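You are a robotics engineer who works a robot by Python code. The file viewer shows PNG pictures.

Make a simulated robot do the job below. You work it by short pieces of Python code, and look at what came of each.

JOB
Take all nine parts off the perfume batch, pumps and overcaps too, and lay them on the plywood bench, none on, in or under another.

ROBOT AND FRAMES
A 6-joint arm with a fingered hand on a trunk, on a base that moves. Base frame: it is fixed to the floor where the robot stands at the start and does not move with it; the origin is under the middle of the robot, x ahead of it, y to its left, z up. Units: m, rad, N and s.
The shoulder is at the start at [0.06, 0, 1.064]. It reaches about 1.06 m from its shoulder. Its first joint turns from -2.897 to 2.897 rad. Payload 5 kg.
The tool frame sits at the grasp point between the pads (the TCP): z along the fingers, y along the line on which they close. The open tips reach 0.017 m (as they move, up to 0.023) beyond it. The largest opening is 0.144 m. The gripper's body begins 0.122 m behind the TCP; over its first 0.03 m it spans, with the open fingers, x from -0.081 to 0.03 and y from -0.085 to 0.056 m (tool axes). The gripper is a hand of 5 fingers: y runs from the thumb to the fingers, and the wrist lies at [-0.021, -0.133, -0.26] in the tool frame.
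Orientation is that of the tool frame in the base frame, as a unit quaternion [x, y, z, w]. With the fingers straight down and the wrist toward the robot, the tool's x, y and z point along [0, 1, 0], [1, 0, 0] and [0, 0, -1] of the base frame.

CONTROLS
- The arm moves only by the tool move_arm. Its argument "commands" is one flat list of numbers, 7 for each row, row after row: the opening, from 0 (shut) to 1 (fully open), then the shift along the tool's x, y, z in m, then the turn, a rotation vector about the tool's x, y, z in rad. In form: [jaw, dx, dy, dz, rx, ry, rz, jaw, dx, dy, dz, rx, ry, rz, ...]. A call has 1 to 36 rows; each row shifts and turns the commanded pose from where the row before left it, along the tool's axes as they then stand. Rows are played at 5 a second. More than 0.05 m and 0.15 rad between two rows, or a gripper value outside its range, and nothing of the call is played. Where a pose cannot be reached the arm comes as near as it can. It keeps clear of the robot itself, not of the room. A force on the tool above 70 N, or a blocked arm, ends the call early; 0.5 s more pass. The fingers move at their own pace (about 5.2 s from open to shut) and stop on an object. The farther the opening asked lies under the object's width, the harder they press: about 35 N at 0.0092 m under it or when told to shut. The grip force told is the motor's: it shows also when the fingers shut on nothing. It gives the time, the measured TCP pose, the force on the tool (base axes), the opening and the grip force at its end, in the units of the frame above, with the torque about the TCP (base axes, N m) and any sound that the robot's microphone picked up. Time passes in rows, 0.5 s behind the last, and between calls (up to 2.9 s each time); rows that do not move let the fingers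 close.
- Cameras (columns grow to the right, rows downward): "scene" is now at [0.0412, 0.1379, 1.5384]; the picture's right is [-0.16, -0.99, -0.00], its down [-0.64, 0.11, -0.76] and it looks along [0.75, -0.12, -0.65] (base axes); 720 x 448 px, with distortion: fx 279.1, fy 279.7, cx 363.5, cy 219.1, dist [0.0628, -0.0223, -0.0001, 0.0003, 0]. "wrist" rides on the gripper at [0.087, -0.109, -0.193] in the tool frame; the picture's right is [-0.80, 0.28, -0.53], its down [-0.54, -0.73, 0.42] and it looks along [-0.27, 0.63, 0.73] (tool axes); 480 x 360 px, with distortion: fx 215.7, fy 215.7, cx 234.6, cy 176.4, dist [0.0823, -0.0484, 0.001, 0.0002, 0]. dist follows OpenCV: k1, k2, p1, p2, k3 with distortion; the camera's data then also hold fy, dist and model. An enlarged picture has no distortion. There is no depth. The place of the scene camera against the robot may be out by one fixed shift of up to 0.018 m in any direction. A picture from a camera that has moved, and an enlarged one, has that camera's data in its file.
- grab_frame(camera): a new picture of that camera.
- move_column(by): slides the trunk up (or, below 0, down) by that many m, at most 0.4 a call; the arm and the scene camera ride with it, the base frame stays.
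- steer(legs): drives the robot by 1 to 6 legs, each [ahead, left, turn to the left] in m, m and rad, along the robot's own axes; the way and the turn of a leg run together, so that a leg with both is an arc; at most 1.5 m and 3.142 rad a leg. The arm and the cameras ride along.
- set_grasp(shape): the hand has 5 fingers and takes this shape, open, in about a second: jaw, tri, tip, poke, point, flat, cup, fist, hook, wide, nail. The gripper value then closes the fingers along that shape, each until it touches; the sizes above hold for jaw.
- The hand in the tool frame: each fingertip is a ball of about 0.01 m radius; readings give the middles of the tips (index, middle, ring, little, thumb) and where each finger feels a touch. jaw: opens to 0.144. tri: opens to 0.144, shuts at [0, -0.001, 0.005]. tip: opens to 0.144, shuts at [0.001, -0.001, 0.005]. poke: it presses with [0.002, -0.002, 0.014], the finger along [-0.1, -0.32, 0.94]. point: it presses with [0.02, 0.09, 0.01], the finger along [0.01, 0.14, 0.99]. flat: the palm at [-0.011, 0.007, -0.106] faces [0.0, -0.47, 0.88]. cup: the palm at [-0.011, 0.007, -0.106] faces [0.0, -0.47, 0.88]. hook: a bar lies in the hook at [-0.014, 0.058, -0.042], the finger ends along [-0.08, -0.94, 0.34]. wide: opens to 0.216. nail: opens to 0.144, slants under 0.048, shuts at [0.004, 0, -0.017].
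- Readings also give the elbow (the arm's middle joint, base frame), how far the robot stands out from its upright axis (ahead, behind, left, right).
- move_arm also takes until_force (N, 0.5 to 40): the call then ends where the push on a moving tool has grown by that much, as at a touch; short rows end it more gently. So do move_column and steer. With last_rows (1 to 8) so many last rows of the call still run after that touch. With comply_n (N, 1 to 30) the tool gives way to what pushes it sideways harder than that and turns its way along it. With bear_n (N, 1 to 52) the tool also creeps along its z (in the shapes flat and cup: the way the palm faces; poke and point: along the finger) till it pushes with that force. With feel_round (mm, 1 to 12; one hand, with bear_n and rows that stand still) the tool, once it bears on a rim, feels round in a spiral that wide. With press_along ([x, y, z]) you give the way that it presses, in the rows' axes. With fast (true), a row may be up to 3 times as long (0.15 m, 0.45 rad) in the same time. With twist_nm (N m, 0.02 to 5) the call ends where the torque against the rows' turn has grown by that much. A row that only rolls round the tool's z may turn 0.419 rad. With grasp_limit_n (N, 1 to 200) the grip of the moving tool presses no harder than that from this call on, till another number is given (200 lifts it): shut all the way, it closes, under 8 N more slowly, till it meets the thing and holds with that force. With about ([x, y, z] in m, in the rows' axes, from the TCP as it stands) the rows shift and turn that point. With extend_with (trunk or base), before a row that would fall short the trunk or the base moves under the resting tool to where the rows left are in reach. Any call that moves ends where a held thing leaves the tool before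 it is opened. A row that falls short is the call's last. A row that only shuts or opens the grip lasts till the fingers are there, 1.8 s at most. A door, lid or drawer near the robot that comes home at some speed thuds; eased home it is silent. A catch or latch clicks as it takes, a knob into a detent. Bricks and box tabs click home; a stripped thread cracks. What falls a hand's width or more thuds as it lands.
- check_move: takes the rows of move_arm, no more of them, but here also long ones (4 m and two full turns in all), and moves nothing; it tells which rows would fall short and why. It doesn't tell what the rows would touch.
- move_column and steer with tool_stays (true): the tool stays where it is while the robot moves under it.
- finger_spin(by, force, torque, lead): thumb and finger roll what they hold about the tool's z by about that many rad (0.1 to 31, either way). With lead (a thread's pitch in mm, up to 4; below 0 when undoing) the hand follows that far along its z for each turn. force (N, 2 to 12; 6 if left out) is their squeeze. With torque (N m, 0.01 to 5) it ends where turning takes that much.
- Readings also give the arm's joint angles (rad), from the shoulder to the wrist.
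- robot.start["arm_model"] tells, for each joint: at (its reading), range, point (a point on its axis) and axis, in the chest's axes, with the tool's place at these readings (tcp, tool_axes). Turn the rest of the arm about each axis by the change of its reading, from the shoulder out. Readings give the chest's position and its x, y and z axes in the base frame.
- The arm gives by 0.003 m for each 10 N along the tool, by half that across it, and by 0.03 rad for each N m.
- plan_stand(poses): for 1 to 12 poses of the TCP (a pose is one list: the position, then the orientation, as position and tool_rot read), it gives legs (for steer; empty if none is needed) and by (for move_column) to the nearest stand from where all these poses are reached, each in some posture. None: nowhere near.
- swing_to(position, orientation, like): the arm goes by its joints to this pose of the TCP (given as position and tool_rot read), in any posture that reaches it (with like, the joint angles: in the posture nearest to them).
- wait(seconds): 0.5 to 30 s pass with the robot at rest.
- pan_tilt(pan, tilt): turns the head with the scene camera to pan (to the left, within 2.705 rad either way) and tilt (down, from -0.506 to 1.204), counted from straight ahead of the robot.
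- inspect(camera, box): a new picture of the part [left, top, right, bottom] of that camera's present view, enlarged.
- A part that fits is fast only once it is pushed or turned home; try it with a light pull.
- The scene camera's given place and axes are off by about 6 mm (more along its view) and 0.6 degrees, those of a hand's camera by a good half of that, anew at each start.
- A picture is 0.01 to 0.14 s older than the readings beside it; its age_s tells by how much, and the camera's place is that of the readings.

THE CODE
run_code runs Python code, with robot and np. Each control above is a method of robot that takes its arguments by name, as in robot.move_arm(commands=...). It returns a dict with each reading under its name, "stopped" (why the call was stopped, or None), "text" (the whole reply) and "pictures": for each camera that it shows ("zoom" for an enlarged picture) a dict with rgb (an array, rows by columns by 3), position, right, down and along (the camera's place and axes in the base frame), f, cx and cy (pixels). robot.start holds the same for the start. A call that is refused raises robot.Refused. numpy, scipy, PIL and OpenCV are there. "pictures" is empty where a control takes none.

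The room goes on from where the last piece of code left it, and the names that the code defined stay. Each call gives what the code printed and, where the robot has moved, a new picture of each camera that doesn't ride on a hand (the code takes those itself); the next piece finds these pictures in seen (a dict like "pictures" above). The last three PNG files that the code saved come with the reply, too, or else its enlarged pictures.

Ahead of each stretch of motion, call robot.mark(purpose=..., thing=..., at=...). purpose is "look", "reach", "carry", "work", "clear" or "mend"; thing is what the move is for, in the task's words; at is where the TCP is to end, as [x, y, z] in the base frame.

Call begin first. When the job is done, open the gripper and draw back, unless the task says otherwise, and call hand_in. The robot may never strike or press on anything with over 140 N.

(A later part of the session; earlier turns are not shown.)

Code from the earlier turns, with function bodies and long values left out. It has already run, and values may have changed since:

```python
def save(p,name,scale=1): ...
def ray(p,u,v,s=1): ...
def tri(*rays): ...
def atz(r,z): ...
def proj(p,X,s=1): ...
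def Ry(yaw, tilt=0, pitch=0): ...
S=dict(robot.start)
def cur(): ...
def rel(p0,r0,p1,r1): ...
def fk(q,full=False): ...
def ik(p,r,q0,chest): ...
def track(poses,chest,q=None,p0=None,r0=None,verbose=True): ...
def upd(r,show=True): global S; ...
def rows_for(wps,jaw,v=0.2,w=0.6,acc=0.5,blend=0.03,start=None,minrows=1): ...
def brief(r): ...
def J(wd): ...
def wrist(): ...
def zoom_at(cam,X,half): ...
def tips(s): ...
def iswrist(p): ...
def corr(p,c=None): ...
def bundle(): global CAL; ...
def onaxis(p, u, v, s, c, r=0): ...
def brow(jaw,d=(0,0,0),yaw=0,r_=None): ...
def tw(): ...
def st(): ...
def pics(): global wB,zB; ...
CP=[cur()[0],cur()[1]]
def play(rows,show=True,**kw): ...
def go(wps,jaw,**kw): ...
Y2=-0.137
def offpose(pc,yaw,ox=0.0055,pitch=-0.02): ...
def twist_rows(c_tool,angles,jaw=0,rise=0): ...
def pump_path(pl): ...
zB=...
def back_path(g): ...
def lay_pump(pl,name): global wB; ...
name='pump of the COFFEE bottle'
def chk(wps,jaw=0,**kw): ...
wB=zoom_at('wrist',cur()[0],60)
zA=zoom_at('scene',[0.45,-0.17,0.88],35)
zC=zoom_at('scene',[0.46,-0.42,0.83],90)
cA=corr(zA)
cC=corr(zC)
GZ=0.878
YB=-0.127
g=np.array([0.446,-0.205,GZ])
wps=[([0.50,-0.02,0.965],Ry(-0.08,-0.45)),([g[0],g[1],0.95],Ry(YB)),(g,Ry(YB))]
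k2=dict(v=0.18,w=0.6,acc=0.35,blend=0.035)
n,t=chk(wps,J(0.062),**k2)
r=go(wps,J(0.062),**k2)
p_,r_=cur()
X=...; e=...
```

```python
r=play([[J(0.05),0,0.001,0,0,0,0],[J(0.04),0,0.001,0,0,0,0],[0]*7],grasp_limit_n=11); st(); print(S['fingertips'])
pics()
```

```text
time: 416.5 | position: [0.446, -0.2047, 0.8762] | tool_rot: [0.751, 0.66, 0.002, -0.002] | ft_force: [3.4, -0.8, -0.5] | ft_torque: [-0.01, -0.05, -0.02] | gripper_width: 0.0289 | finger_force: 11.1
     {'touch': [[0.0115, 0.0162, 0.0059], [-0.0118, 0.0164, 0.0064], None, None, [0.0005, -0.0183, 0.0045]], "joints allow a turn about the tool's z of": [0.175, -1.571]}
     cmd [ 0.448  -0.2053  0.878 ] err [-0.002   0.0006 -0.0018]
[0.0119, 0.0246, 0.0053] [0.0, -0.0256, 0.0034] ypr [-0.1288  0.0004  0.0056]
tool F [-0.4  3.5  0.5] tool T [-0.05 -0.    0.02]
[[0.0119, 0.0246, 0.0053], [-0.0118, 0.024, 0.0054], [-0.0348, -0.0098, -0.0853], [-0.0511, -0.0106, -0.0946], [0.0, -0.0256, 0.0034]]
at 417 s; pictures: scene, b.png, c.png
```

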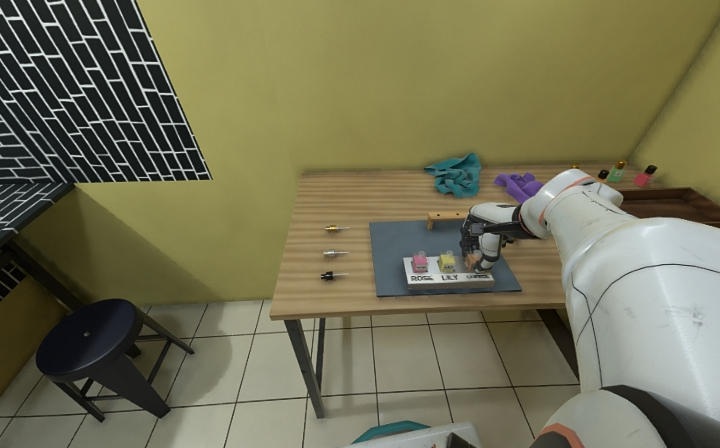

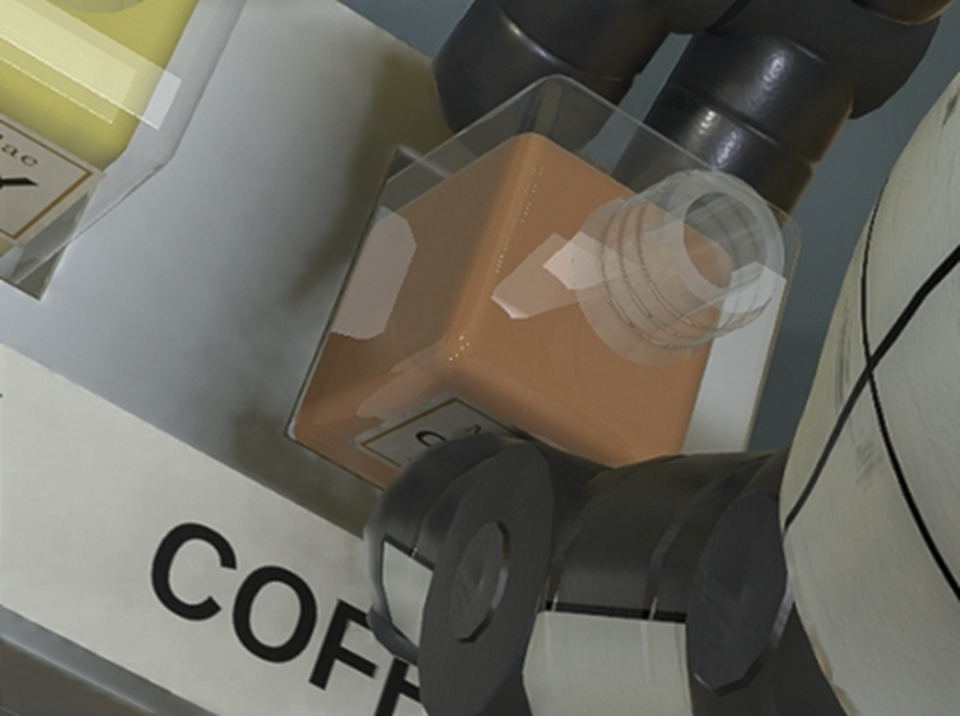

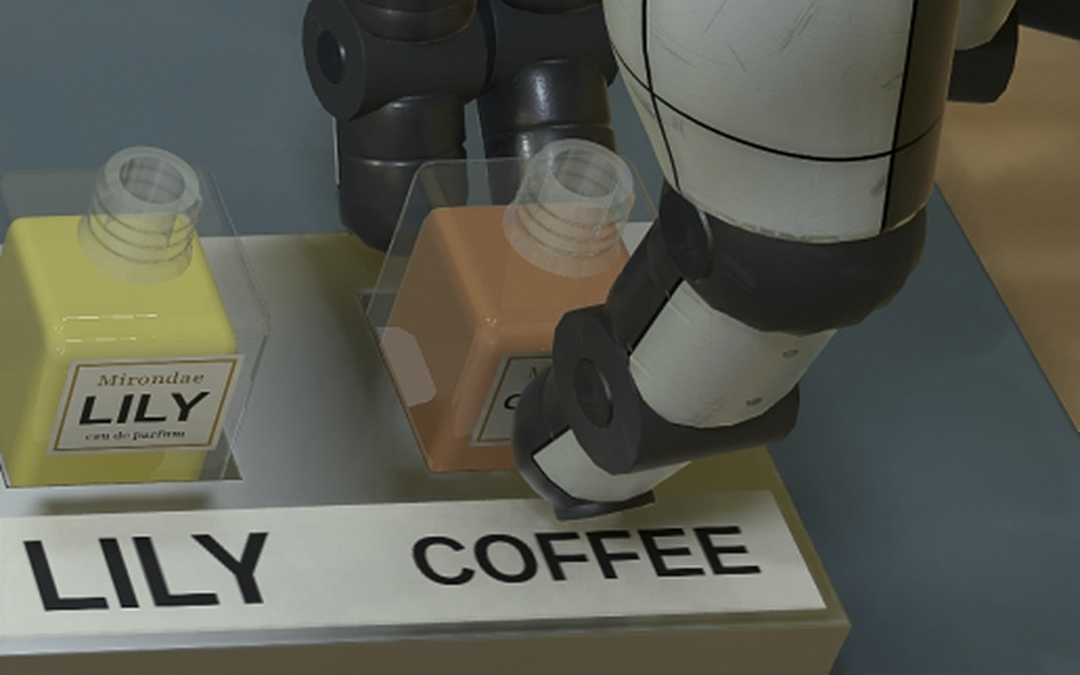

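```python
def carry_bottle(pl,name,zpre=0.874,dx=0.0005):
    global wB,zB
    wps=[([CP[0][0]+dx,CP[0][1],0.938],CP[1]),([pl[0],pl[1],0.925],Ry(YB)),([pl[0],pl[1],zpre],Ry(YB))]
    k3=dict(v=0.13,w=0.6,acc=0.2,blend=0.025)
    n,t=chk(wps,0,**k3); print(n,t[:30]); assert t.startswith('every')
    robot.mark(purpose='carry',thing=name,at=[pl[0],pl[1],0.86])
    r=go(wps,0,**k3); assert r['stopped'] is None
    r=play([brow(0,[0,0,-0.002])]*12,until_force=2.5); st()
    wB=zoom_at('wrist',cur()[0]-[0,0,0.015],50); save(wB,'b.png',2)
    zB=zoom_at('scene',cur()[0],50); save(zB,'c.png',1.5)
carry_bottle([0.424,-0.51],'COFFEE bottle')
```

```text
19 every row is in reach
fingerti
time: 421.3 | position: [0.4186, -0.5089, 0.8697] | tool_rot: [0.752, 0.659, 0.002, -0.002] | ft_force: [-1.1, -0.4, -1.0] | ft_torque: [0.0, 0.03, 0.03] | gripper_width: 0.029 | finger_force: 11.1
     {'touch': [[0.0118, 0.0154, 0.0063], [-0.0138, 0.0161, 0.006], None, None, [0.0, -0.0174, 0.0039]], "joints allow a turn about the tool's z of": [0.698, -1.047]}
     cmd [ 0.424 -0.51   0.874] err [-0.0054  0.0011 -0.0043]
time: 423.4 | position: [0.419, -0.5078, 0.8601] | tool_rot: [0.752, 0.659, 0.002, -0.002] | ft_force: [-0.7, -0.2, 0.9] | ft_torque: [0.05, 0.0, 0.05] | gripper_width: 0.0291 | finger_force: 11.6
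     {'stopped': "stopped in row 8: the force on the tool changed by as much as was asked; the commanded pose now lies on the row's line, as far along as the tool got", 'touch': [[0.0121, 0.016, 0.0062], [-0.0127, 0.0164, 0.0058], None, None, [0.0005, -0.0188, 0.0043]], "joints allow a turn about the tool's z of": [0.698, -1.047], 'stopped in row 8': "the force on the tool changed by as much as was asked; the commanded pose now lies on the row's line, as far along as the tool got"}
     cmd [ 0.419  -0.5078  0.8601] err [0. 0. 0.]
[0.0119, 0.0246, 0.0053] [0.0, -0.0256, 0.0034] ypr [-0.1316  0.0004  0.0056]
tool F [-0.3 -0.7 -0.9] tool T [ 0.01  0.05 -0.05]
at 423 s; pictures: scene, b.png, c.png
```

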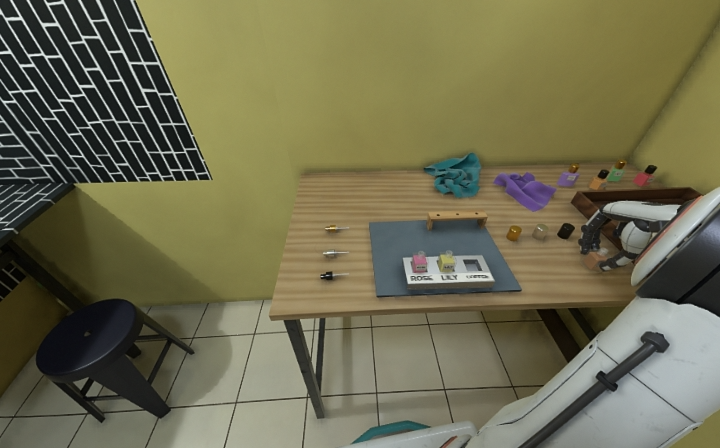

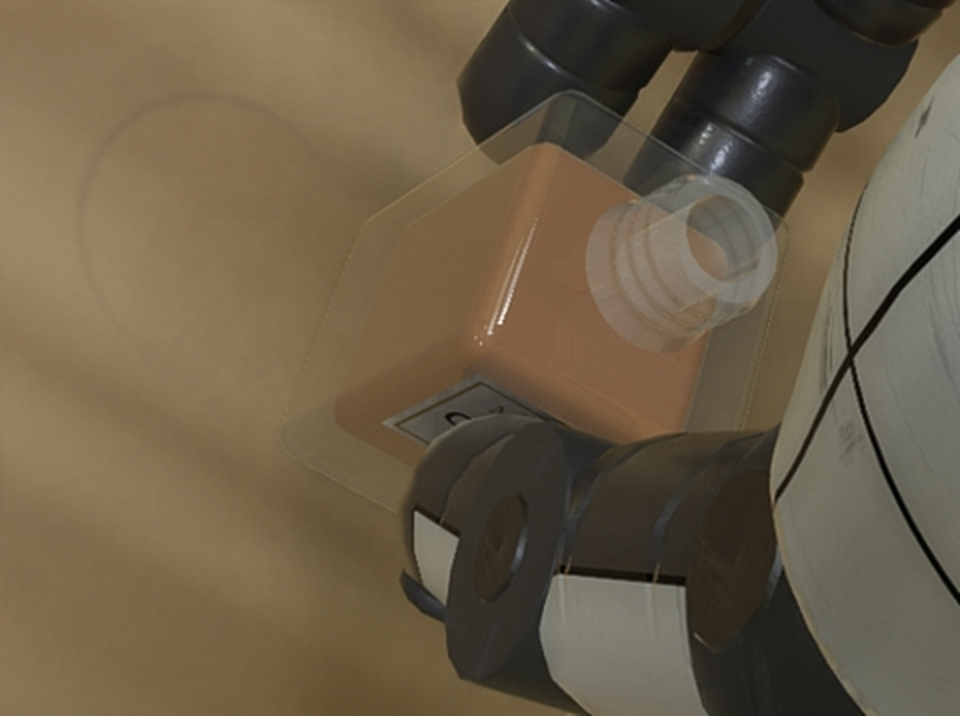

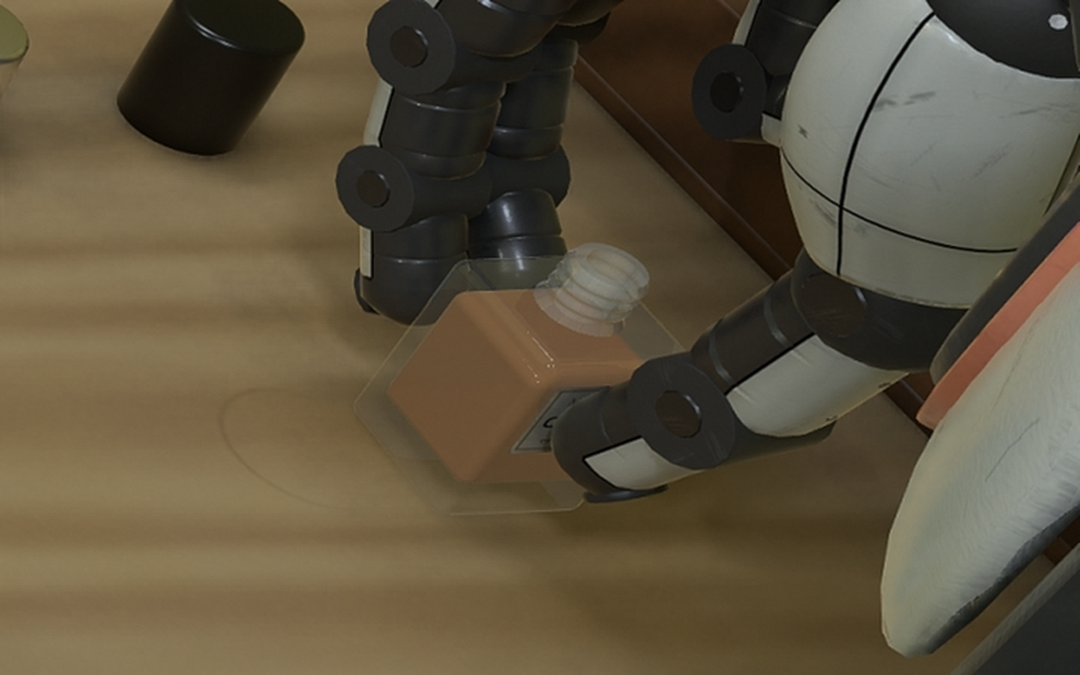

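```python
X,e=tri(ray(corr(wB),280,440,2),ray(corr(zB),450,513,1.5)); print('bottom corner',X,e)
assert X[2]<0.825
def release_and_next(name,gn,nname):
    global g
    robot.mark(purpose='clear',thing=name,at=[CP[0][0],CP[0][1],0.935])
    r=play([[J(0.06),0,0,0,0,0,0]]); assert r['gripper_width']>0.05
    g=np.array(gn)
    wps=[([CP[0][0],CP[0][1],0.945],CP[1]),([g[0],g[1],0.95],Ry(YB)),(g,Ry(YB))]
    k2=dict(v=0.2,w=0.6,acc=0.35,blend=0.03)
    n,t=chk(wps,J(0.06),**k2); assert t.startswith('every'),t
    robot.mark(purpose='reach',thing=nname,at=list(g))
    r=go(wps,J(0.06),**k2); st()
    save(zoom_at('scene',[0.45,-0.44,0.84],70),'a.png',1.5)
    pics()
release_and_next('COFFEE bottle',[0.4555,-0.1408,0.877],'LILY bottle')
```

```text
bottom corner [ 0.4039 -0.4897  0.8225] [0.0008133955393017802, 0.0008133955393018032]
time: 425.2 | position: [0.4195, -0.5078, 0.8602] | tool_rot: [0.752, 0.659, 0.002, -0.002] | ft_force: [0.1, -0.4, 0.0] | ft_torque: [0.01, 0.01, -0.02] | gripper_width: 0.0592 | finger_force: 0.0
     {'mean force': [0.02, 0.05, -0.06], "joints allow a turn about the tool's z of": [0.698, -1.047]}
     cmd [ 0.419  -0.5078  0.8601] err [0.0005 0.     0.0001]
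time: 429.5 | position: [0.4562, -0.1406, 0.877] | tool_rot: [0.751, 0.661, -0.001, -0.001] | ft_force: [-0.5, -0.4, 1.5] | ft_torque: [0.0, -0.01, 0.0] | gripper_width: 0.0593 | finger_force: 0.0
     {"joints allow a turn about the tool's z of": [0.0, -1.745]}
     cmd [ 0.4555 -0.1408  0.877 ] err [0.0007 0.0002 0.    ]
[0.012, 0.0402, 0.0064] [0.0003, -0.0424, 0.0044] ypr [-0.1273  0.0028 -0.0002]
tool F [-0.5 -0.4 -1.5] tool T [-0.01  0.   -0.  ]
at 430 s; pictures: scene, a.png, b.png, c.png
```

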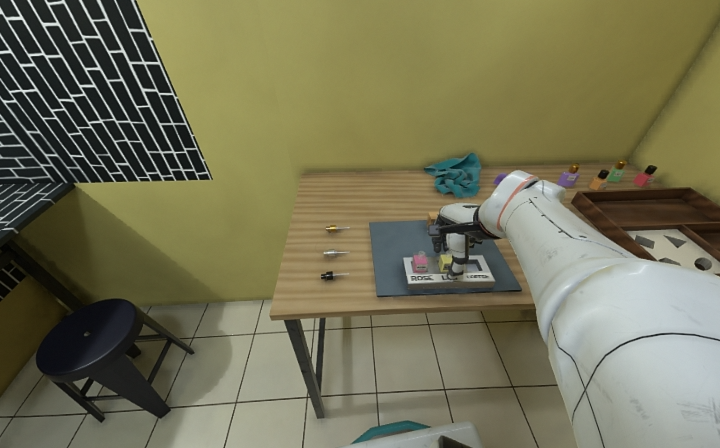

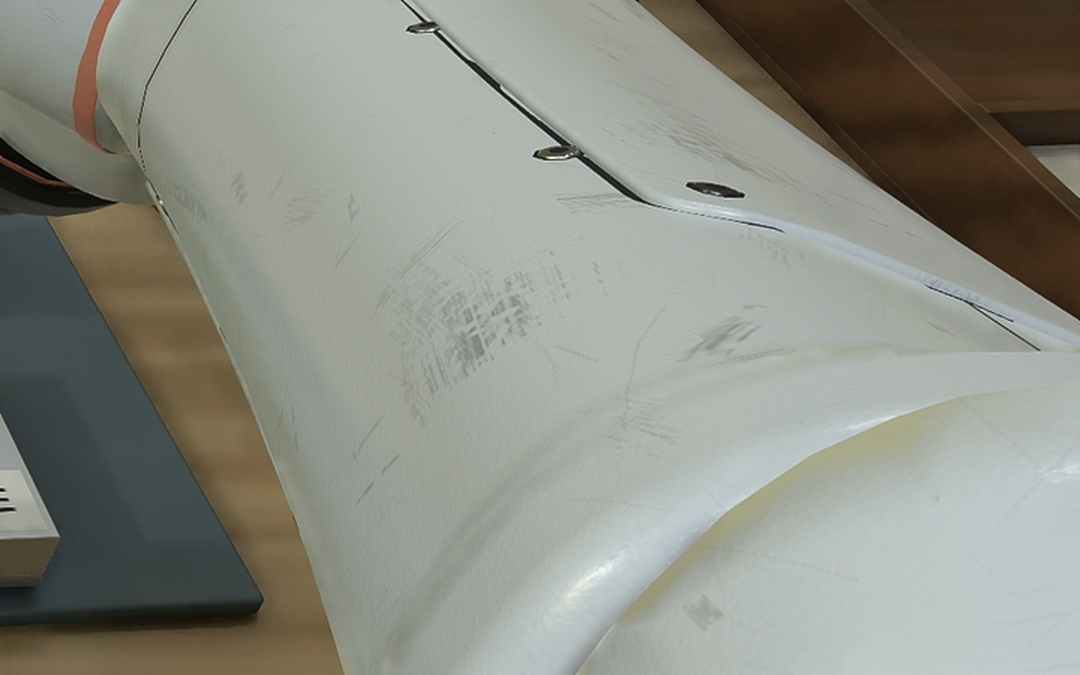

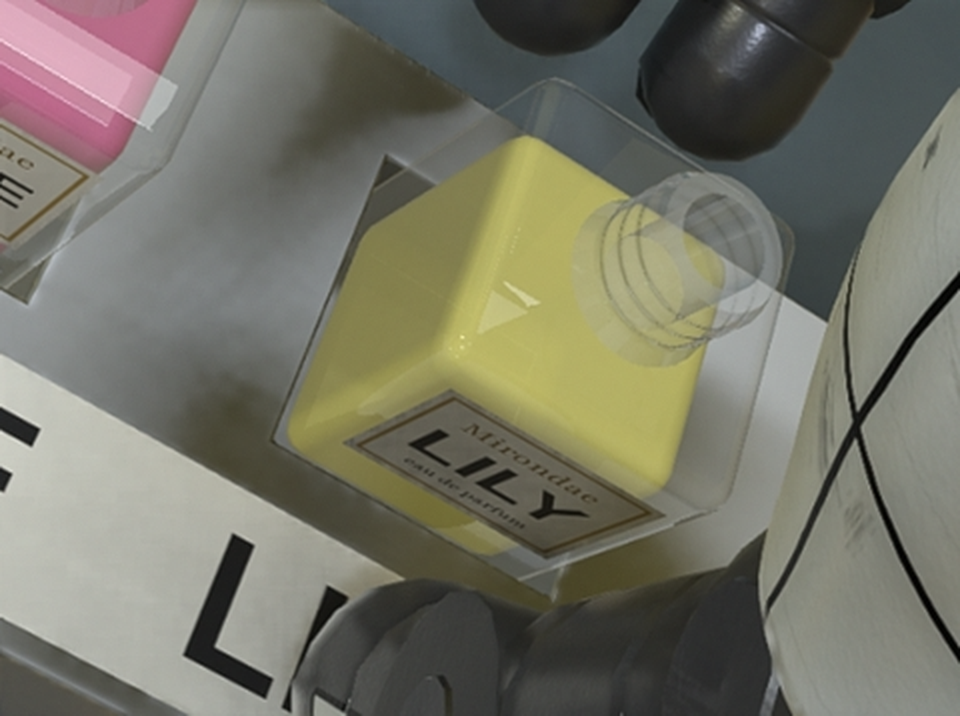

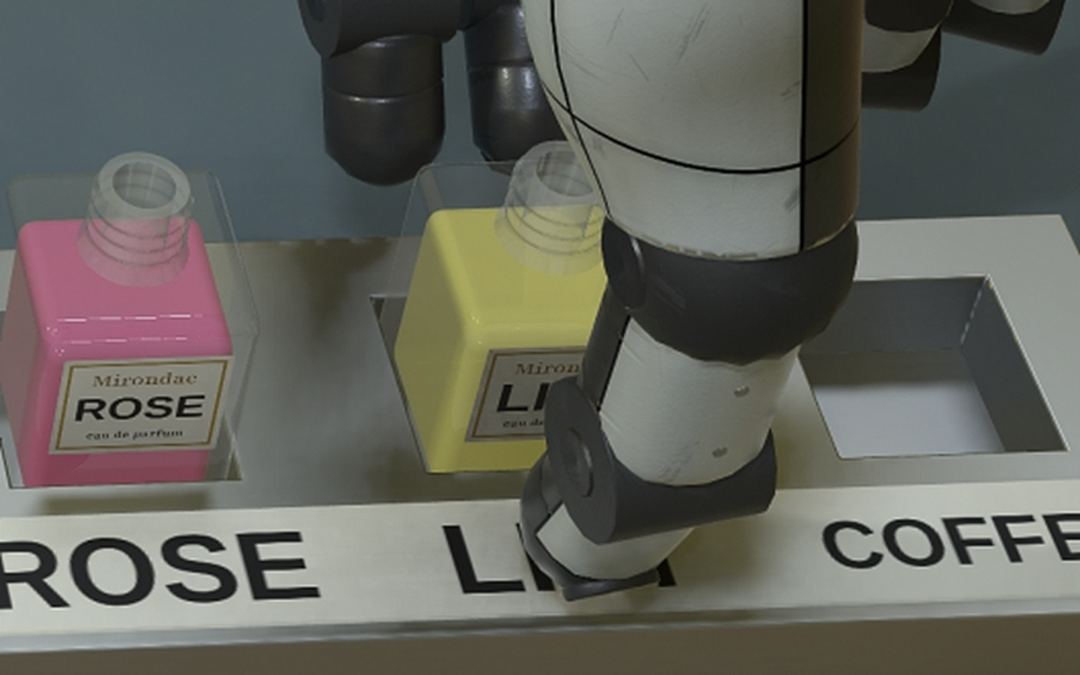

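```python
print('ROSE',atz(ray(corr(zB),144,182,1.5),0.9005))
def grip_bottle():
    r=play([[0]*7],grasp_limit_n=11); st()
    T=r['touch']; assert T[0] and T[1] and T[4] and 0.026<r['gripper_width']<0.034 and r['finger_force']>8
grip_bottle()
carry_bottle([0.429,-0.437],'LILY bottle',zpre=0.868,dx=0)
```

```text
ROSE [ 0.4645 -0.0772  0.9005]
time: 431.4 | position: [0.4574, -0.1416, 0.876] | tool_rot: [0.751, 0.66, -0.001, 0.0] | ft_force: [1.1, 0.6, 0.6] | ft_torque: [-0.01, -0.03, -0.04] | gripper_width: 0.0277 | finger_force: 10.8
     {'mean force': [1.17, -0.21, 0.1], 'touch': [[0.0128, 0.0135, 0.0056], [-0.0121, 0.0142, 0.0045], None, None, [0.0007, -0.0191, 0.0039]], "joints allow a turn about the tool's z of": [0.0, -1.745]}
     cmd [ 0.4555 -0.1408  0.877 ] err [ 0.0019 -0.0008 -0.001 ]
[0.0128, 0.022, 0.006] [0.0, -0.0281, 0.0039] ypr [-0.1288  0.0013 -0.0015]
tool F [ 0.7  1.  -0.6] tool T [-0.03 -0.01  0.04]
19 every row is in reach
fingerti
time: 436.2 | position: [0.4304, -0.4381, 0.8682] | tool_rot: [0.751, 0.661, -0.001, -0.001] | ft_force: [0.8, 0.1, -0.8] | ft_torque: [-0.02, 0.01, 0.02] | gripper_width: 0.0276 | finger_force: 11.1
     {'touch': [[0.0134, 0.0142, 0.0055], [-0.0128, 0.0138, 0.0048], None, None, [0.0006, -0.0196, 0.0039]], "joints allow a turn about the tool's z of": [0.524, -1.222]}
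     cmd [ 0.429 -0.437  0.868] err [ 0.0014 -0.0011  0.0002]
time: 437.9 | position: [0.431, -0.4371, 0.8611] | tool_rot: [0.751, 0.661, -0.001, 0.0] | ft_force: [0.8, -0.6, 0.4] | ft_torque: [0.02, 0.01, 0.03] | gripper_width: 0.027 | finger_force: 10.6
     {'stopped': "stopped in row 6: the force on the tool changed by as much as was asked; the commanded pose now lies on the row's line, as far along as the tool got", 'touch': [[0.0126, 0.0143, 0.006], [-0.0119, 0.0144, 0.0061], None, None, [0.0003, -0.0199, 0.0043]], "joints allow a turn about the tool's z of": [0.524, -1.222], 'stopped in row 6': "the force on the tool changed by as much as was asked; the commanded pose now lies on the row's line, as far along as the tool got"}
     cmd [ 0.431  -0.4371  0.8611] err [0. 0. 0.]
[0.0128, 0.022, 0.006] [0.0, -0.0281, 0.0039] ypr [-0.1273  0.0013 -0.0015]
tool F [-0.5  0.9 -0.4] tool T [ 0.01  0.02 -0.03]
at 438 s; pictures: scene, b.png, c.png
```

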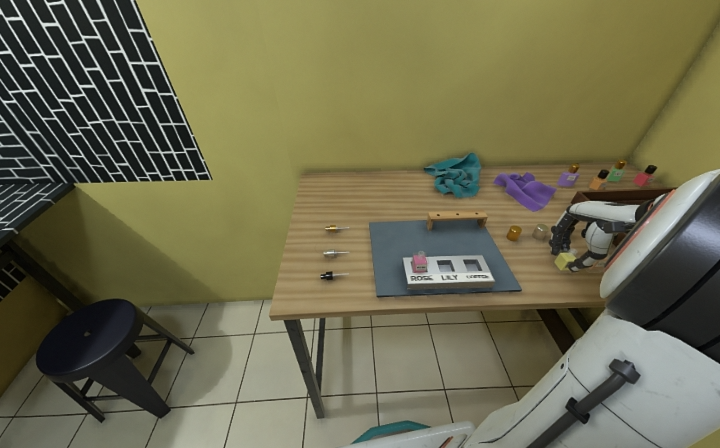

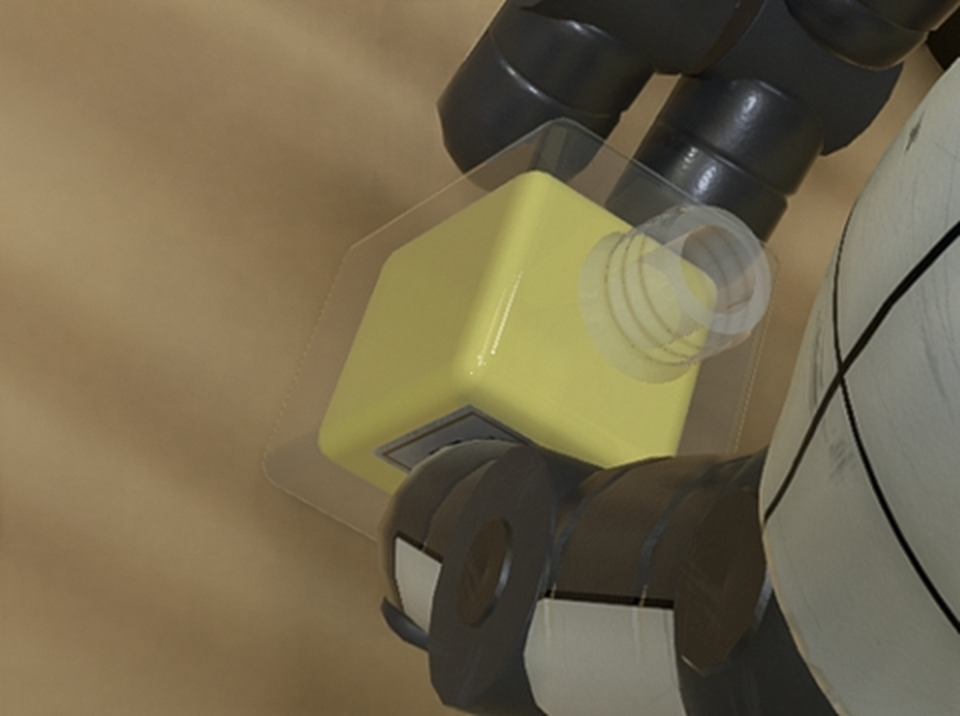

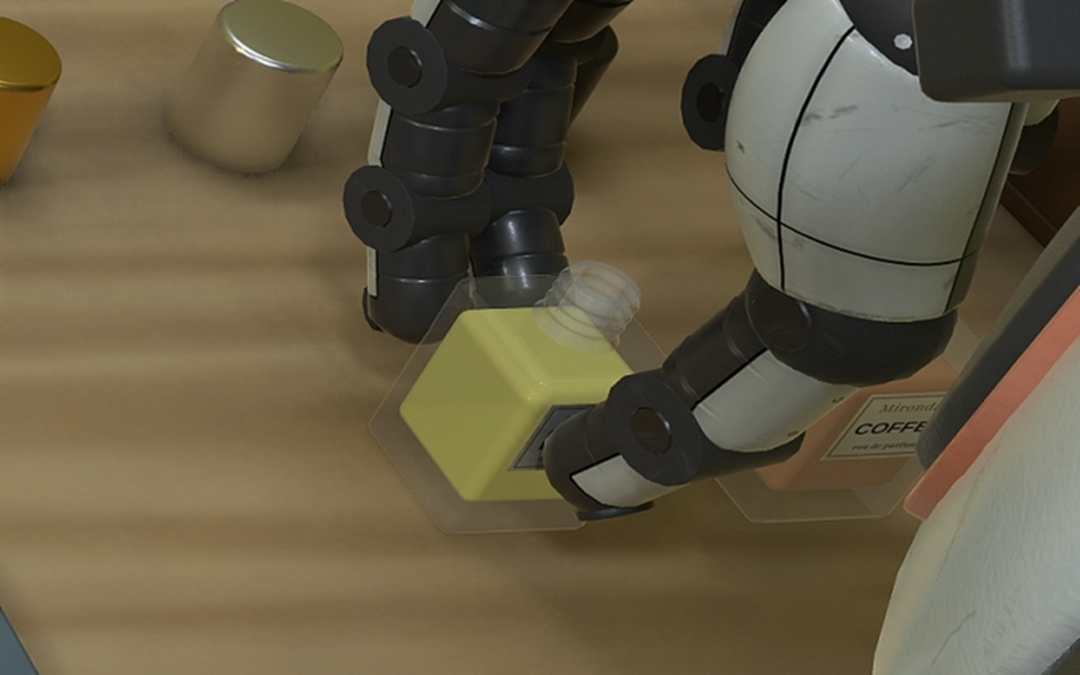

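```python
gn=np.array([0.4640,-0.0768,0.877])
n,t=chk([([CP[0][0],CP[0][1],0.945],CP[1]),([gn[0],gn[1],0.95],Ry(YB)),(gn,Ry(YB))],J(0.06),v=0.2,w=0.6,acc=0.35,blend=0.03); print(t[:250])
if t.startswith('every'): release_and_next('LILY bottle',gn,'ROSE bottle')
```

```text
every row is in reach
fingertips at the last pose, as now bent (base frame): [[0.487, -0.067, 0.87], [0.483, -0.092, 0.87], [0.453, -0.112, 0.969], [0.449, -0.128, 0.976], [0.435, -0.074, 0.872]]
time: 439.6 | position: [0.4311, -0.4373, 0.8611] | tool_rot: [0.751, 0.661, -0.001, -0.001] | ft_force: [0.2, 0.4, 1.0] | ft_torque: [0.01, 0.01, 0.0] | gripper_width: 0.0576 | finger_force: 0.1
     {'mean force': [0.11, 0.21, 0.27], "joints allow a turn about the tool's z of": [0.524, -1.222]}
     cmd [ 0.431  -0.4371  0.8611] err [ 0.0001 -0.0002  0.    ]
time: 443.9 | position: [0.4616, -0.0786, 0.8764] | tool_rot: [0.751, 0.661, -0.001, 0.001] | ft_force: [-0.6, 0.3, 1.4] | ft_torque: [0.02, 0.02, 0.0] | gripper_width: 0.0576 | finger_force: 0.0
     {"joints allow a turn about the tool's z of": [0.0, 0.0]}
     cmd [ 0.464  -0.0768  0.877 ] err [-0.0024 -0.0018 -0.0006]
[0.0127, 0.0404, 0.006] [-0.0003, -0.0411, 0.0056] ypr [-0.1273 -0.0002 -0.0028]
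tool F [ 0.2 -0.6 -1.4] tool T [ 0.02  0.02 -0.  ]
at 444 s; pictures: scene, a.png, b.png, c.png
```

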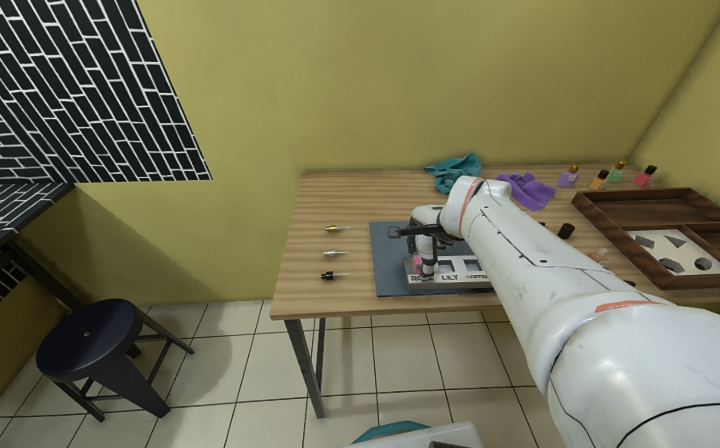

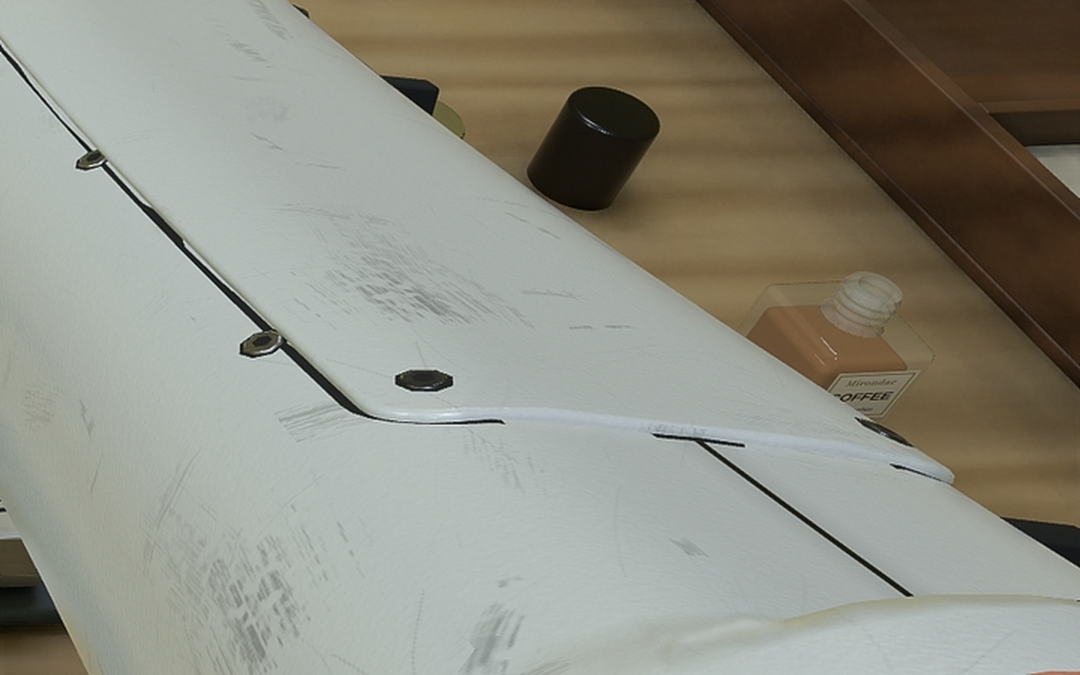

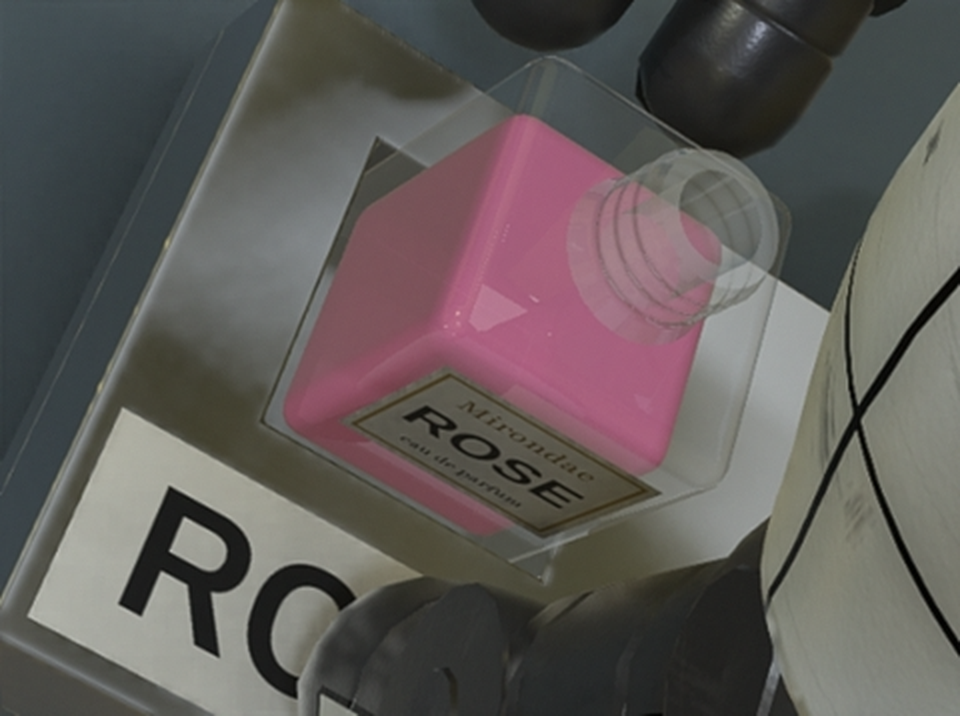

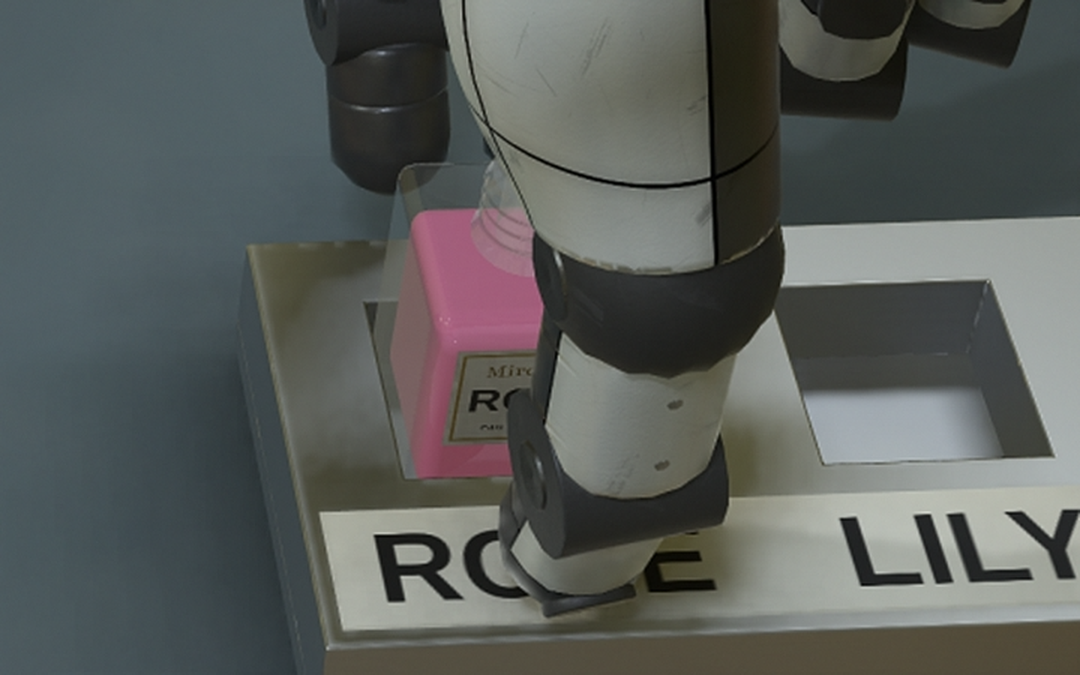

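```python
pl=[0.439,-0.367]; p1=CP[0]+CP[1].apply([0.0006,0.0024,0])
n,t=chk([(p1,CP[1]),([p1[0],p1[1],0.938],CP[1]),([pl[0],pl[1],0.925],Ry(YB)),([pl[0],pl[1],0.858],Ry(YB))],0,v=0.13,w=0.6,acc=0.2,blend=0.025); print(t[:250])
if t.startswith('every'):
    r=play([[J(0.05),0.0003,0.0012,0,0,0,0],[J(0.04),0.0003,0.0012,0,0,0,0],[0]*7],grasp_limit_n=11); st()
    T=r['touch']; assert T[0] and T[1] and T[4] and 0.026<r['gripper_width']<0.034 and r['finger_force']>8
    carry_bottle(pl,'ROSE bottle',zpre=0.870,dx=0)
```

```text
every row is in reach
fingertips at the last pose, as now bent (base frame): [[0.479, -0.36, 0.852], [0.476, -0.385, 0.852], [0.423, -0.401, 0.937], [0.419, -0.418, 0.945], [0.397, -0.362, 0.853]]
time: 446.3 | position: [0.4653, -0.078, 0.8763] | tool_rot: [0.751, 0.661, -0.001, 0.0] | ft_force: [-0.2, -0.7, -0.1] | ft_torque: [-0.01, -0.04, 0.02] | gripper_width: 0.03 | finger_force: 11.0
     {'touch': [[0.0122, 0.0149, 0.0053], [-0.0117, 0.0149, 0.0048], None, None, [0.0001, -0.019, 0.0042]], "joints allow a turn about the tool's z of": [0.0, 0.0]}
     cmd [ 0.4665 -0.0765  0.877 ] err [-0.0012 -0.0015 -0.0007]
[0.0118, 0.0231, 0.0058] [-0.0003, -0.0269, 0.0034] ypr [-0.1273  0.0013 -0.0015]
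tool F [-0.7 -0.1  0.1] tool T [-0.04 -0.   -0.02]
19 every row is in reach
fingerti
time: 451.1 | position: [0.4366, -0.3673, 0.87] | tool_rot: [0.751, 0.661, -0.001, -0.001] | ft_force: [0.5, 0.6, -1.1] | ft_torque: [-0.02, -0.03, 0.03] | gripper_width: 0.0298 | finger_force: 11.2
     {'touch': [[0.012, 0.0151, 0.0048], [-0.0133, 0.0153, 0.0054], None, None, [-0.0004, -0.0194, 0.0036]], "joints allow a turn about the tool's z of": [0.524, -1.396]}
     cmd [ 0.439 -0.367  0.87 ] err [-0.0024 -0.0003  0.    ]
time: 453.0 | position: [0.4371, -0.3681, 0.8598] | tool_rot: [0.751, 0.661, -0.001, 0.0] | ft_force: [0.2, -0.1, 0.3] | ft_torque: [0.04, -0.01, -0.01] | gripper_width: 0.0298 | finger_force: 10.5
     {'stopped': "stopped in row 7: the force on the tool changed by as much as was asked; the commanded pose now lies on the row's line, as far along as the tool got", 'touch': [[0.0123, 0.015, 0.0064], [-0.0133, 0.0149, 0.0052], None, None, [-0.0005, -0.0187, 0.0038]], "joints allow a turn about the tool's z of": [0.524, -1.396], 'stopped in row 7': "the force on the tool changed by as much as was asked; the commanded pose now lies on the row's line, as far along as the tool got"}
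     cmd [ 0.4371 -0.3681  0.8598] err [0. 0. 0.]
[0.0118, 0.0231, 0.0058] [-0.0003, -0.0269, 0.0034] ypr [-0.1273  0.0013 -0.0015]
tool F [-0.1  0.2 -0.3] tool T [-0.    0.04  0.01]
at 453 s; pictures: scene, b.png, c.png
```

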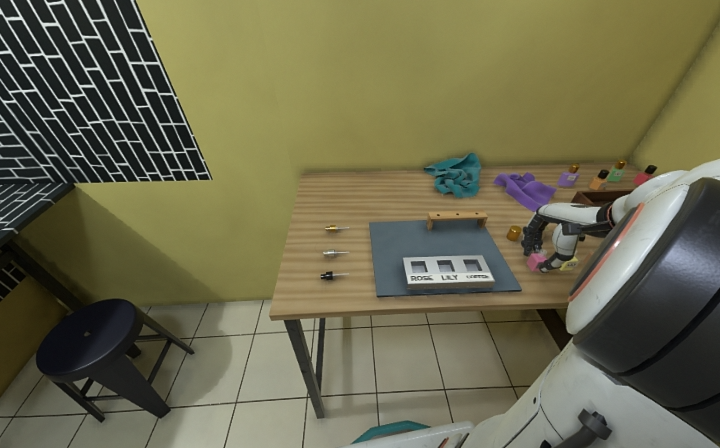

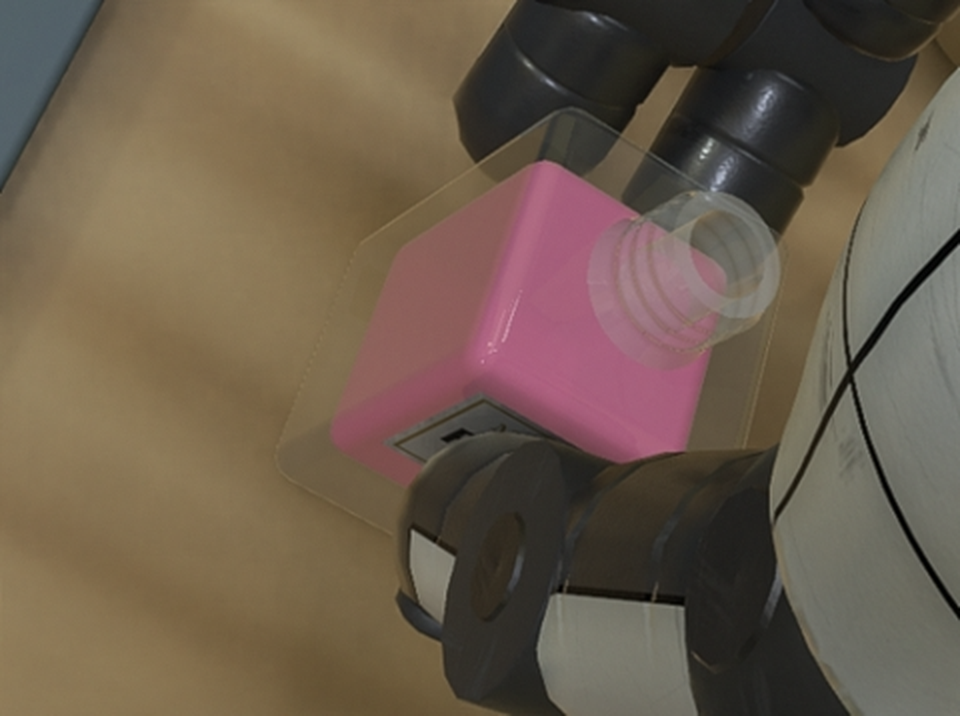

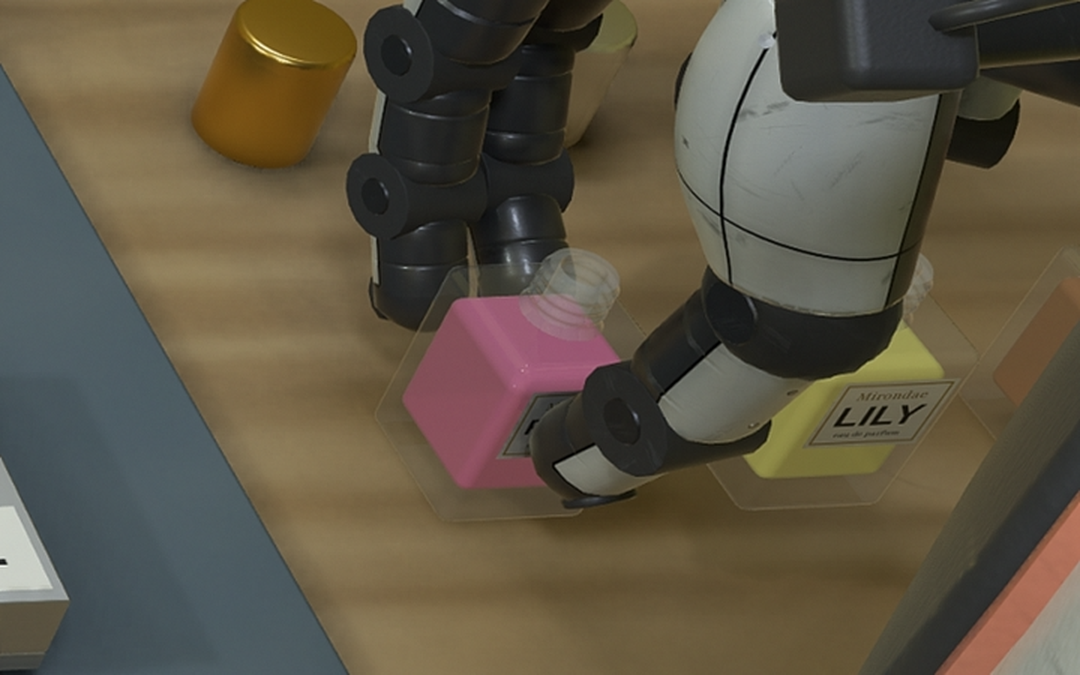

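```python
end=[0.33,-0.50,1.0]
wps=[([CP[0][0],CP[0][1],0.965],CP[1]),(end,Ry(YB))]
k2=dict(v=0.2,w=0.6,acc=0.35,blend=0.035)
jw=lambda s: J(0.06) if s<0.3 else 1.0
n,t=chk(wps,jw,**k2); print(t[:250]); assert t.startswith('every')
robot.mark(purpose='clear',thing='ROSE bottle',at=end)
r=play([[J(0.06),0,0,0,0,0,0]]); assert r['gripper_width']>0.05
r=go(wps,jw,**k2)
zR=zoom_at('scene',[0.48,-0.44,0.84],70); save(zR,'a.png',1.5)
zL=zoom_at('scene',[0.54,-0.06,0.83],115); save(zL,'b.png',1.5)
save(robot.start['pictures']['scene'],'c.png',1.5)
```

```text
every row is in reach
fingertips at the last pose, as now bent (base frame): [[0.355, -0.491, 0.993], [0.352, -0.515, 0.994], [0.319, -0.534, 1.092], [0.315, -0.551, 1.099], [0.304, -0.496, 0.995]]
time: 454.7 | position: [0.4369, -0.3678, 0.8596] | tool_rot: [0.751, 0.661, -0.001, -0.001] | ft_force: [0.7, -0.8, -0.2] | ft_torque: [-0.02, 0.03, 0.02] | gripper_width: 0.0594 | finger_force: 0.1
     {'mean force': [0.07, -0.07, 0.44], "joints allow a turn about the tool's z of": [0.524, -1.396]}
     cmd [ 0.4371 -0.3681  0.8598] err [-0.0002  0.0003 -0.0002]
time: 457.2 | position: [0.3299, -0.4997, 0.9986] | tool_rot: [0.751, 0.661, 0.0, -0.001] | ft_force: [-0.5, -0.4, -0.3] | ft_torque: [0.03, 0.03, -0.01] | gripper_width: 0.1362 | finger_force: 0.1
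     {"joints allow a turn about the tool's z of": [2.967, -0.873]}
     cmd [ 0.33 -0.5   1.  ] err [-0.0001  0.0003 -0.0014]
at 458 s; pictures: scene, a.png, b.png, c.png
```

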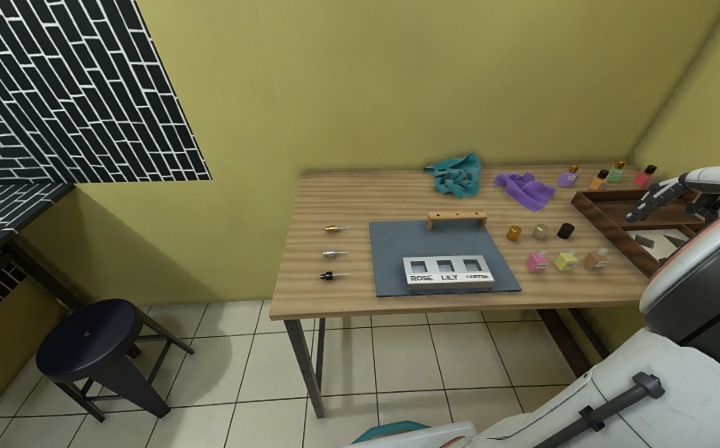

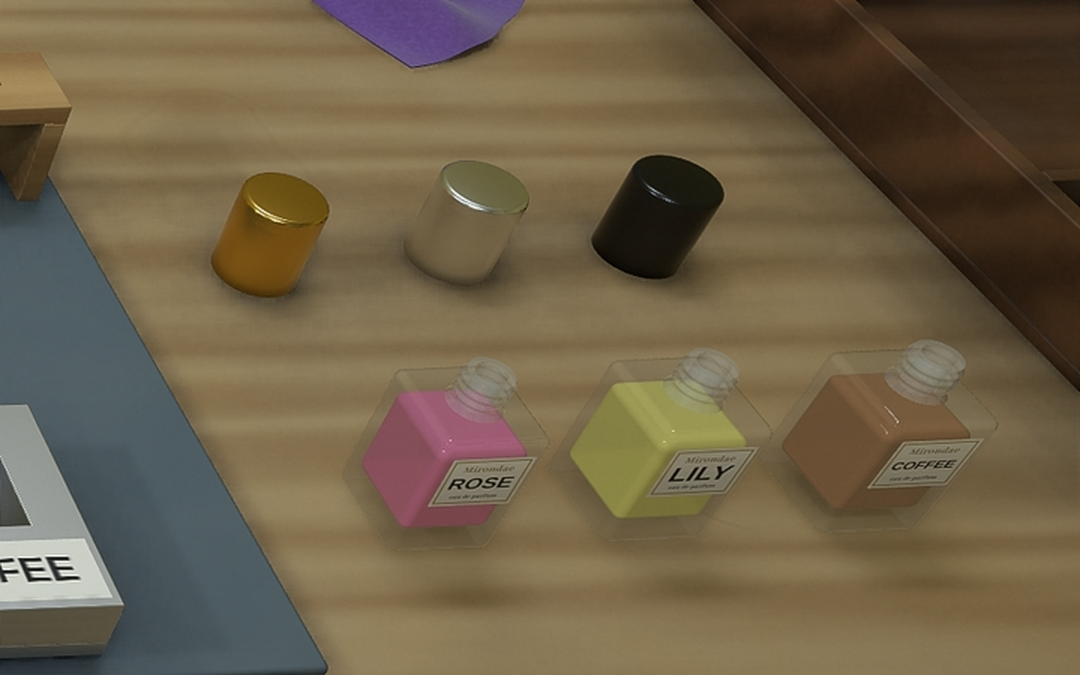

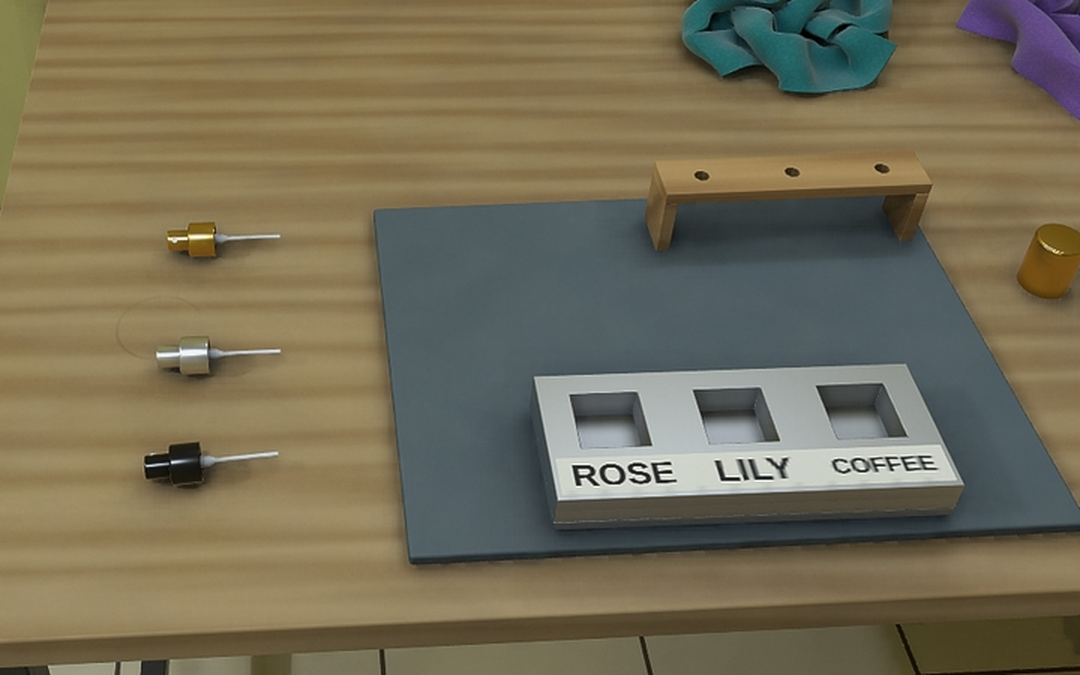

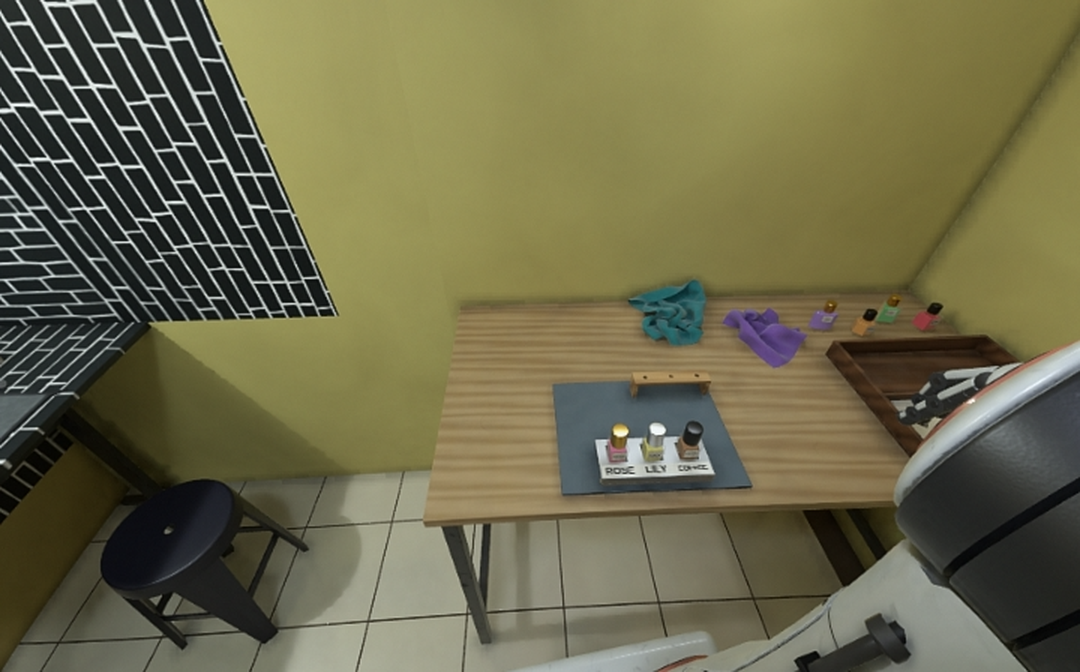

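```python
s0=corr(robot.start['pictures']['scene']); c1=corr(zL)
for nm,a,b,z in(('nest back left',(595.5,439),(534,377),0.852),('nest front right',(714,473.5),(963,482),0.852),('rack back left',(632,372),(656,162),0.872),('mat front left',(562,494),(409,560),0.824)):
    A=atz(ray(s0,*a,1.5),z);B=atz(ray(c1,*b,1.5),z); print(nm,A,B,np.linalg.norm(A-B).round(4))
print([atz(ray(corr(zR),u,v,1.5),0.8845).round(3) for u,v in((490,374),(712,365),(937,357))])
```

```text
nest back left [ 0.5006 -0.0423  0.852 ] [ 0.4986 -0.0463  0.852 ] 0.0044
nest front right [ 0.3984 -0.2292  0.852 ] [ 0.3968 -0.2345  0.852 ] 0.0055
rack back left [ 0.6389 -0.1583  0.872 ] [ 0.6371 -0.1596  0.872 ] 0.0023
mat front left [0.4187 0.0385 0.824 ] [0.4176 0.037  0.824 ] 0.0019
[array([ 0.435, -0.367,  0.884]), array([ 0.427, -0.436,  0.884]), array([ 0.418, -0.506,  0.884])]
at 458 s; pictures: none, as the robot has not moved
```

Request:
hand_in()

```text
Handed in.
```

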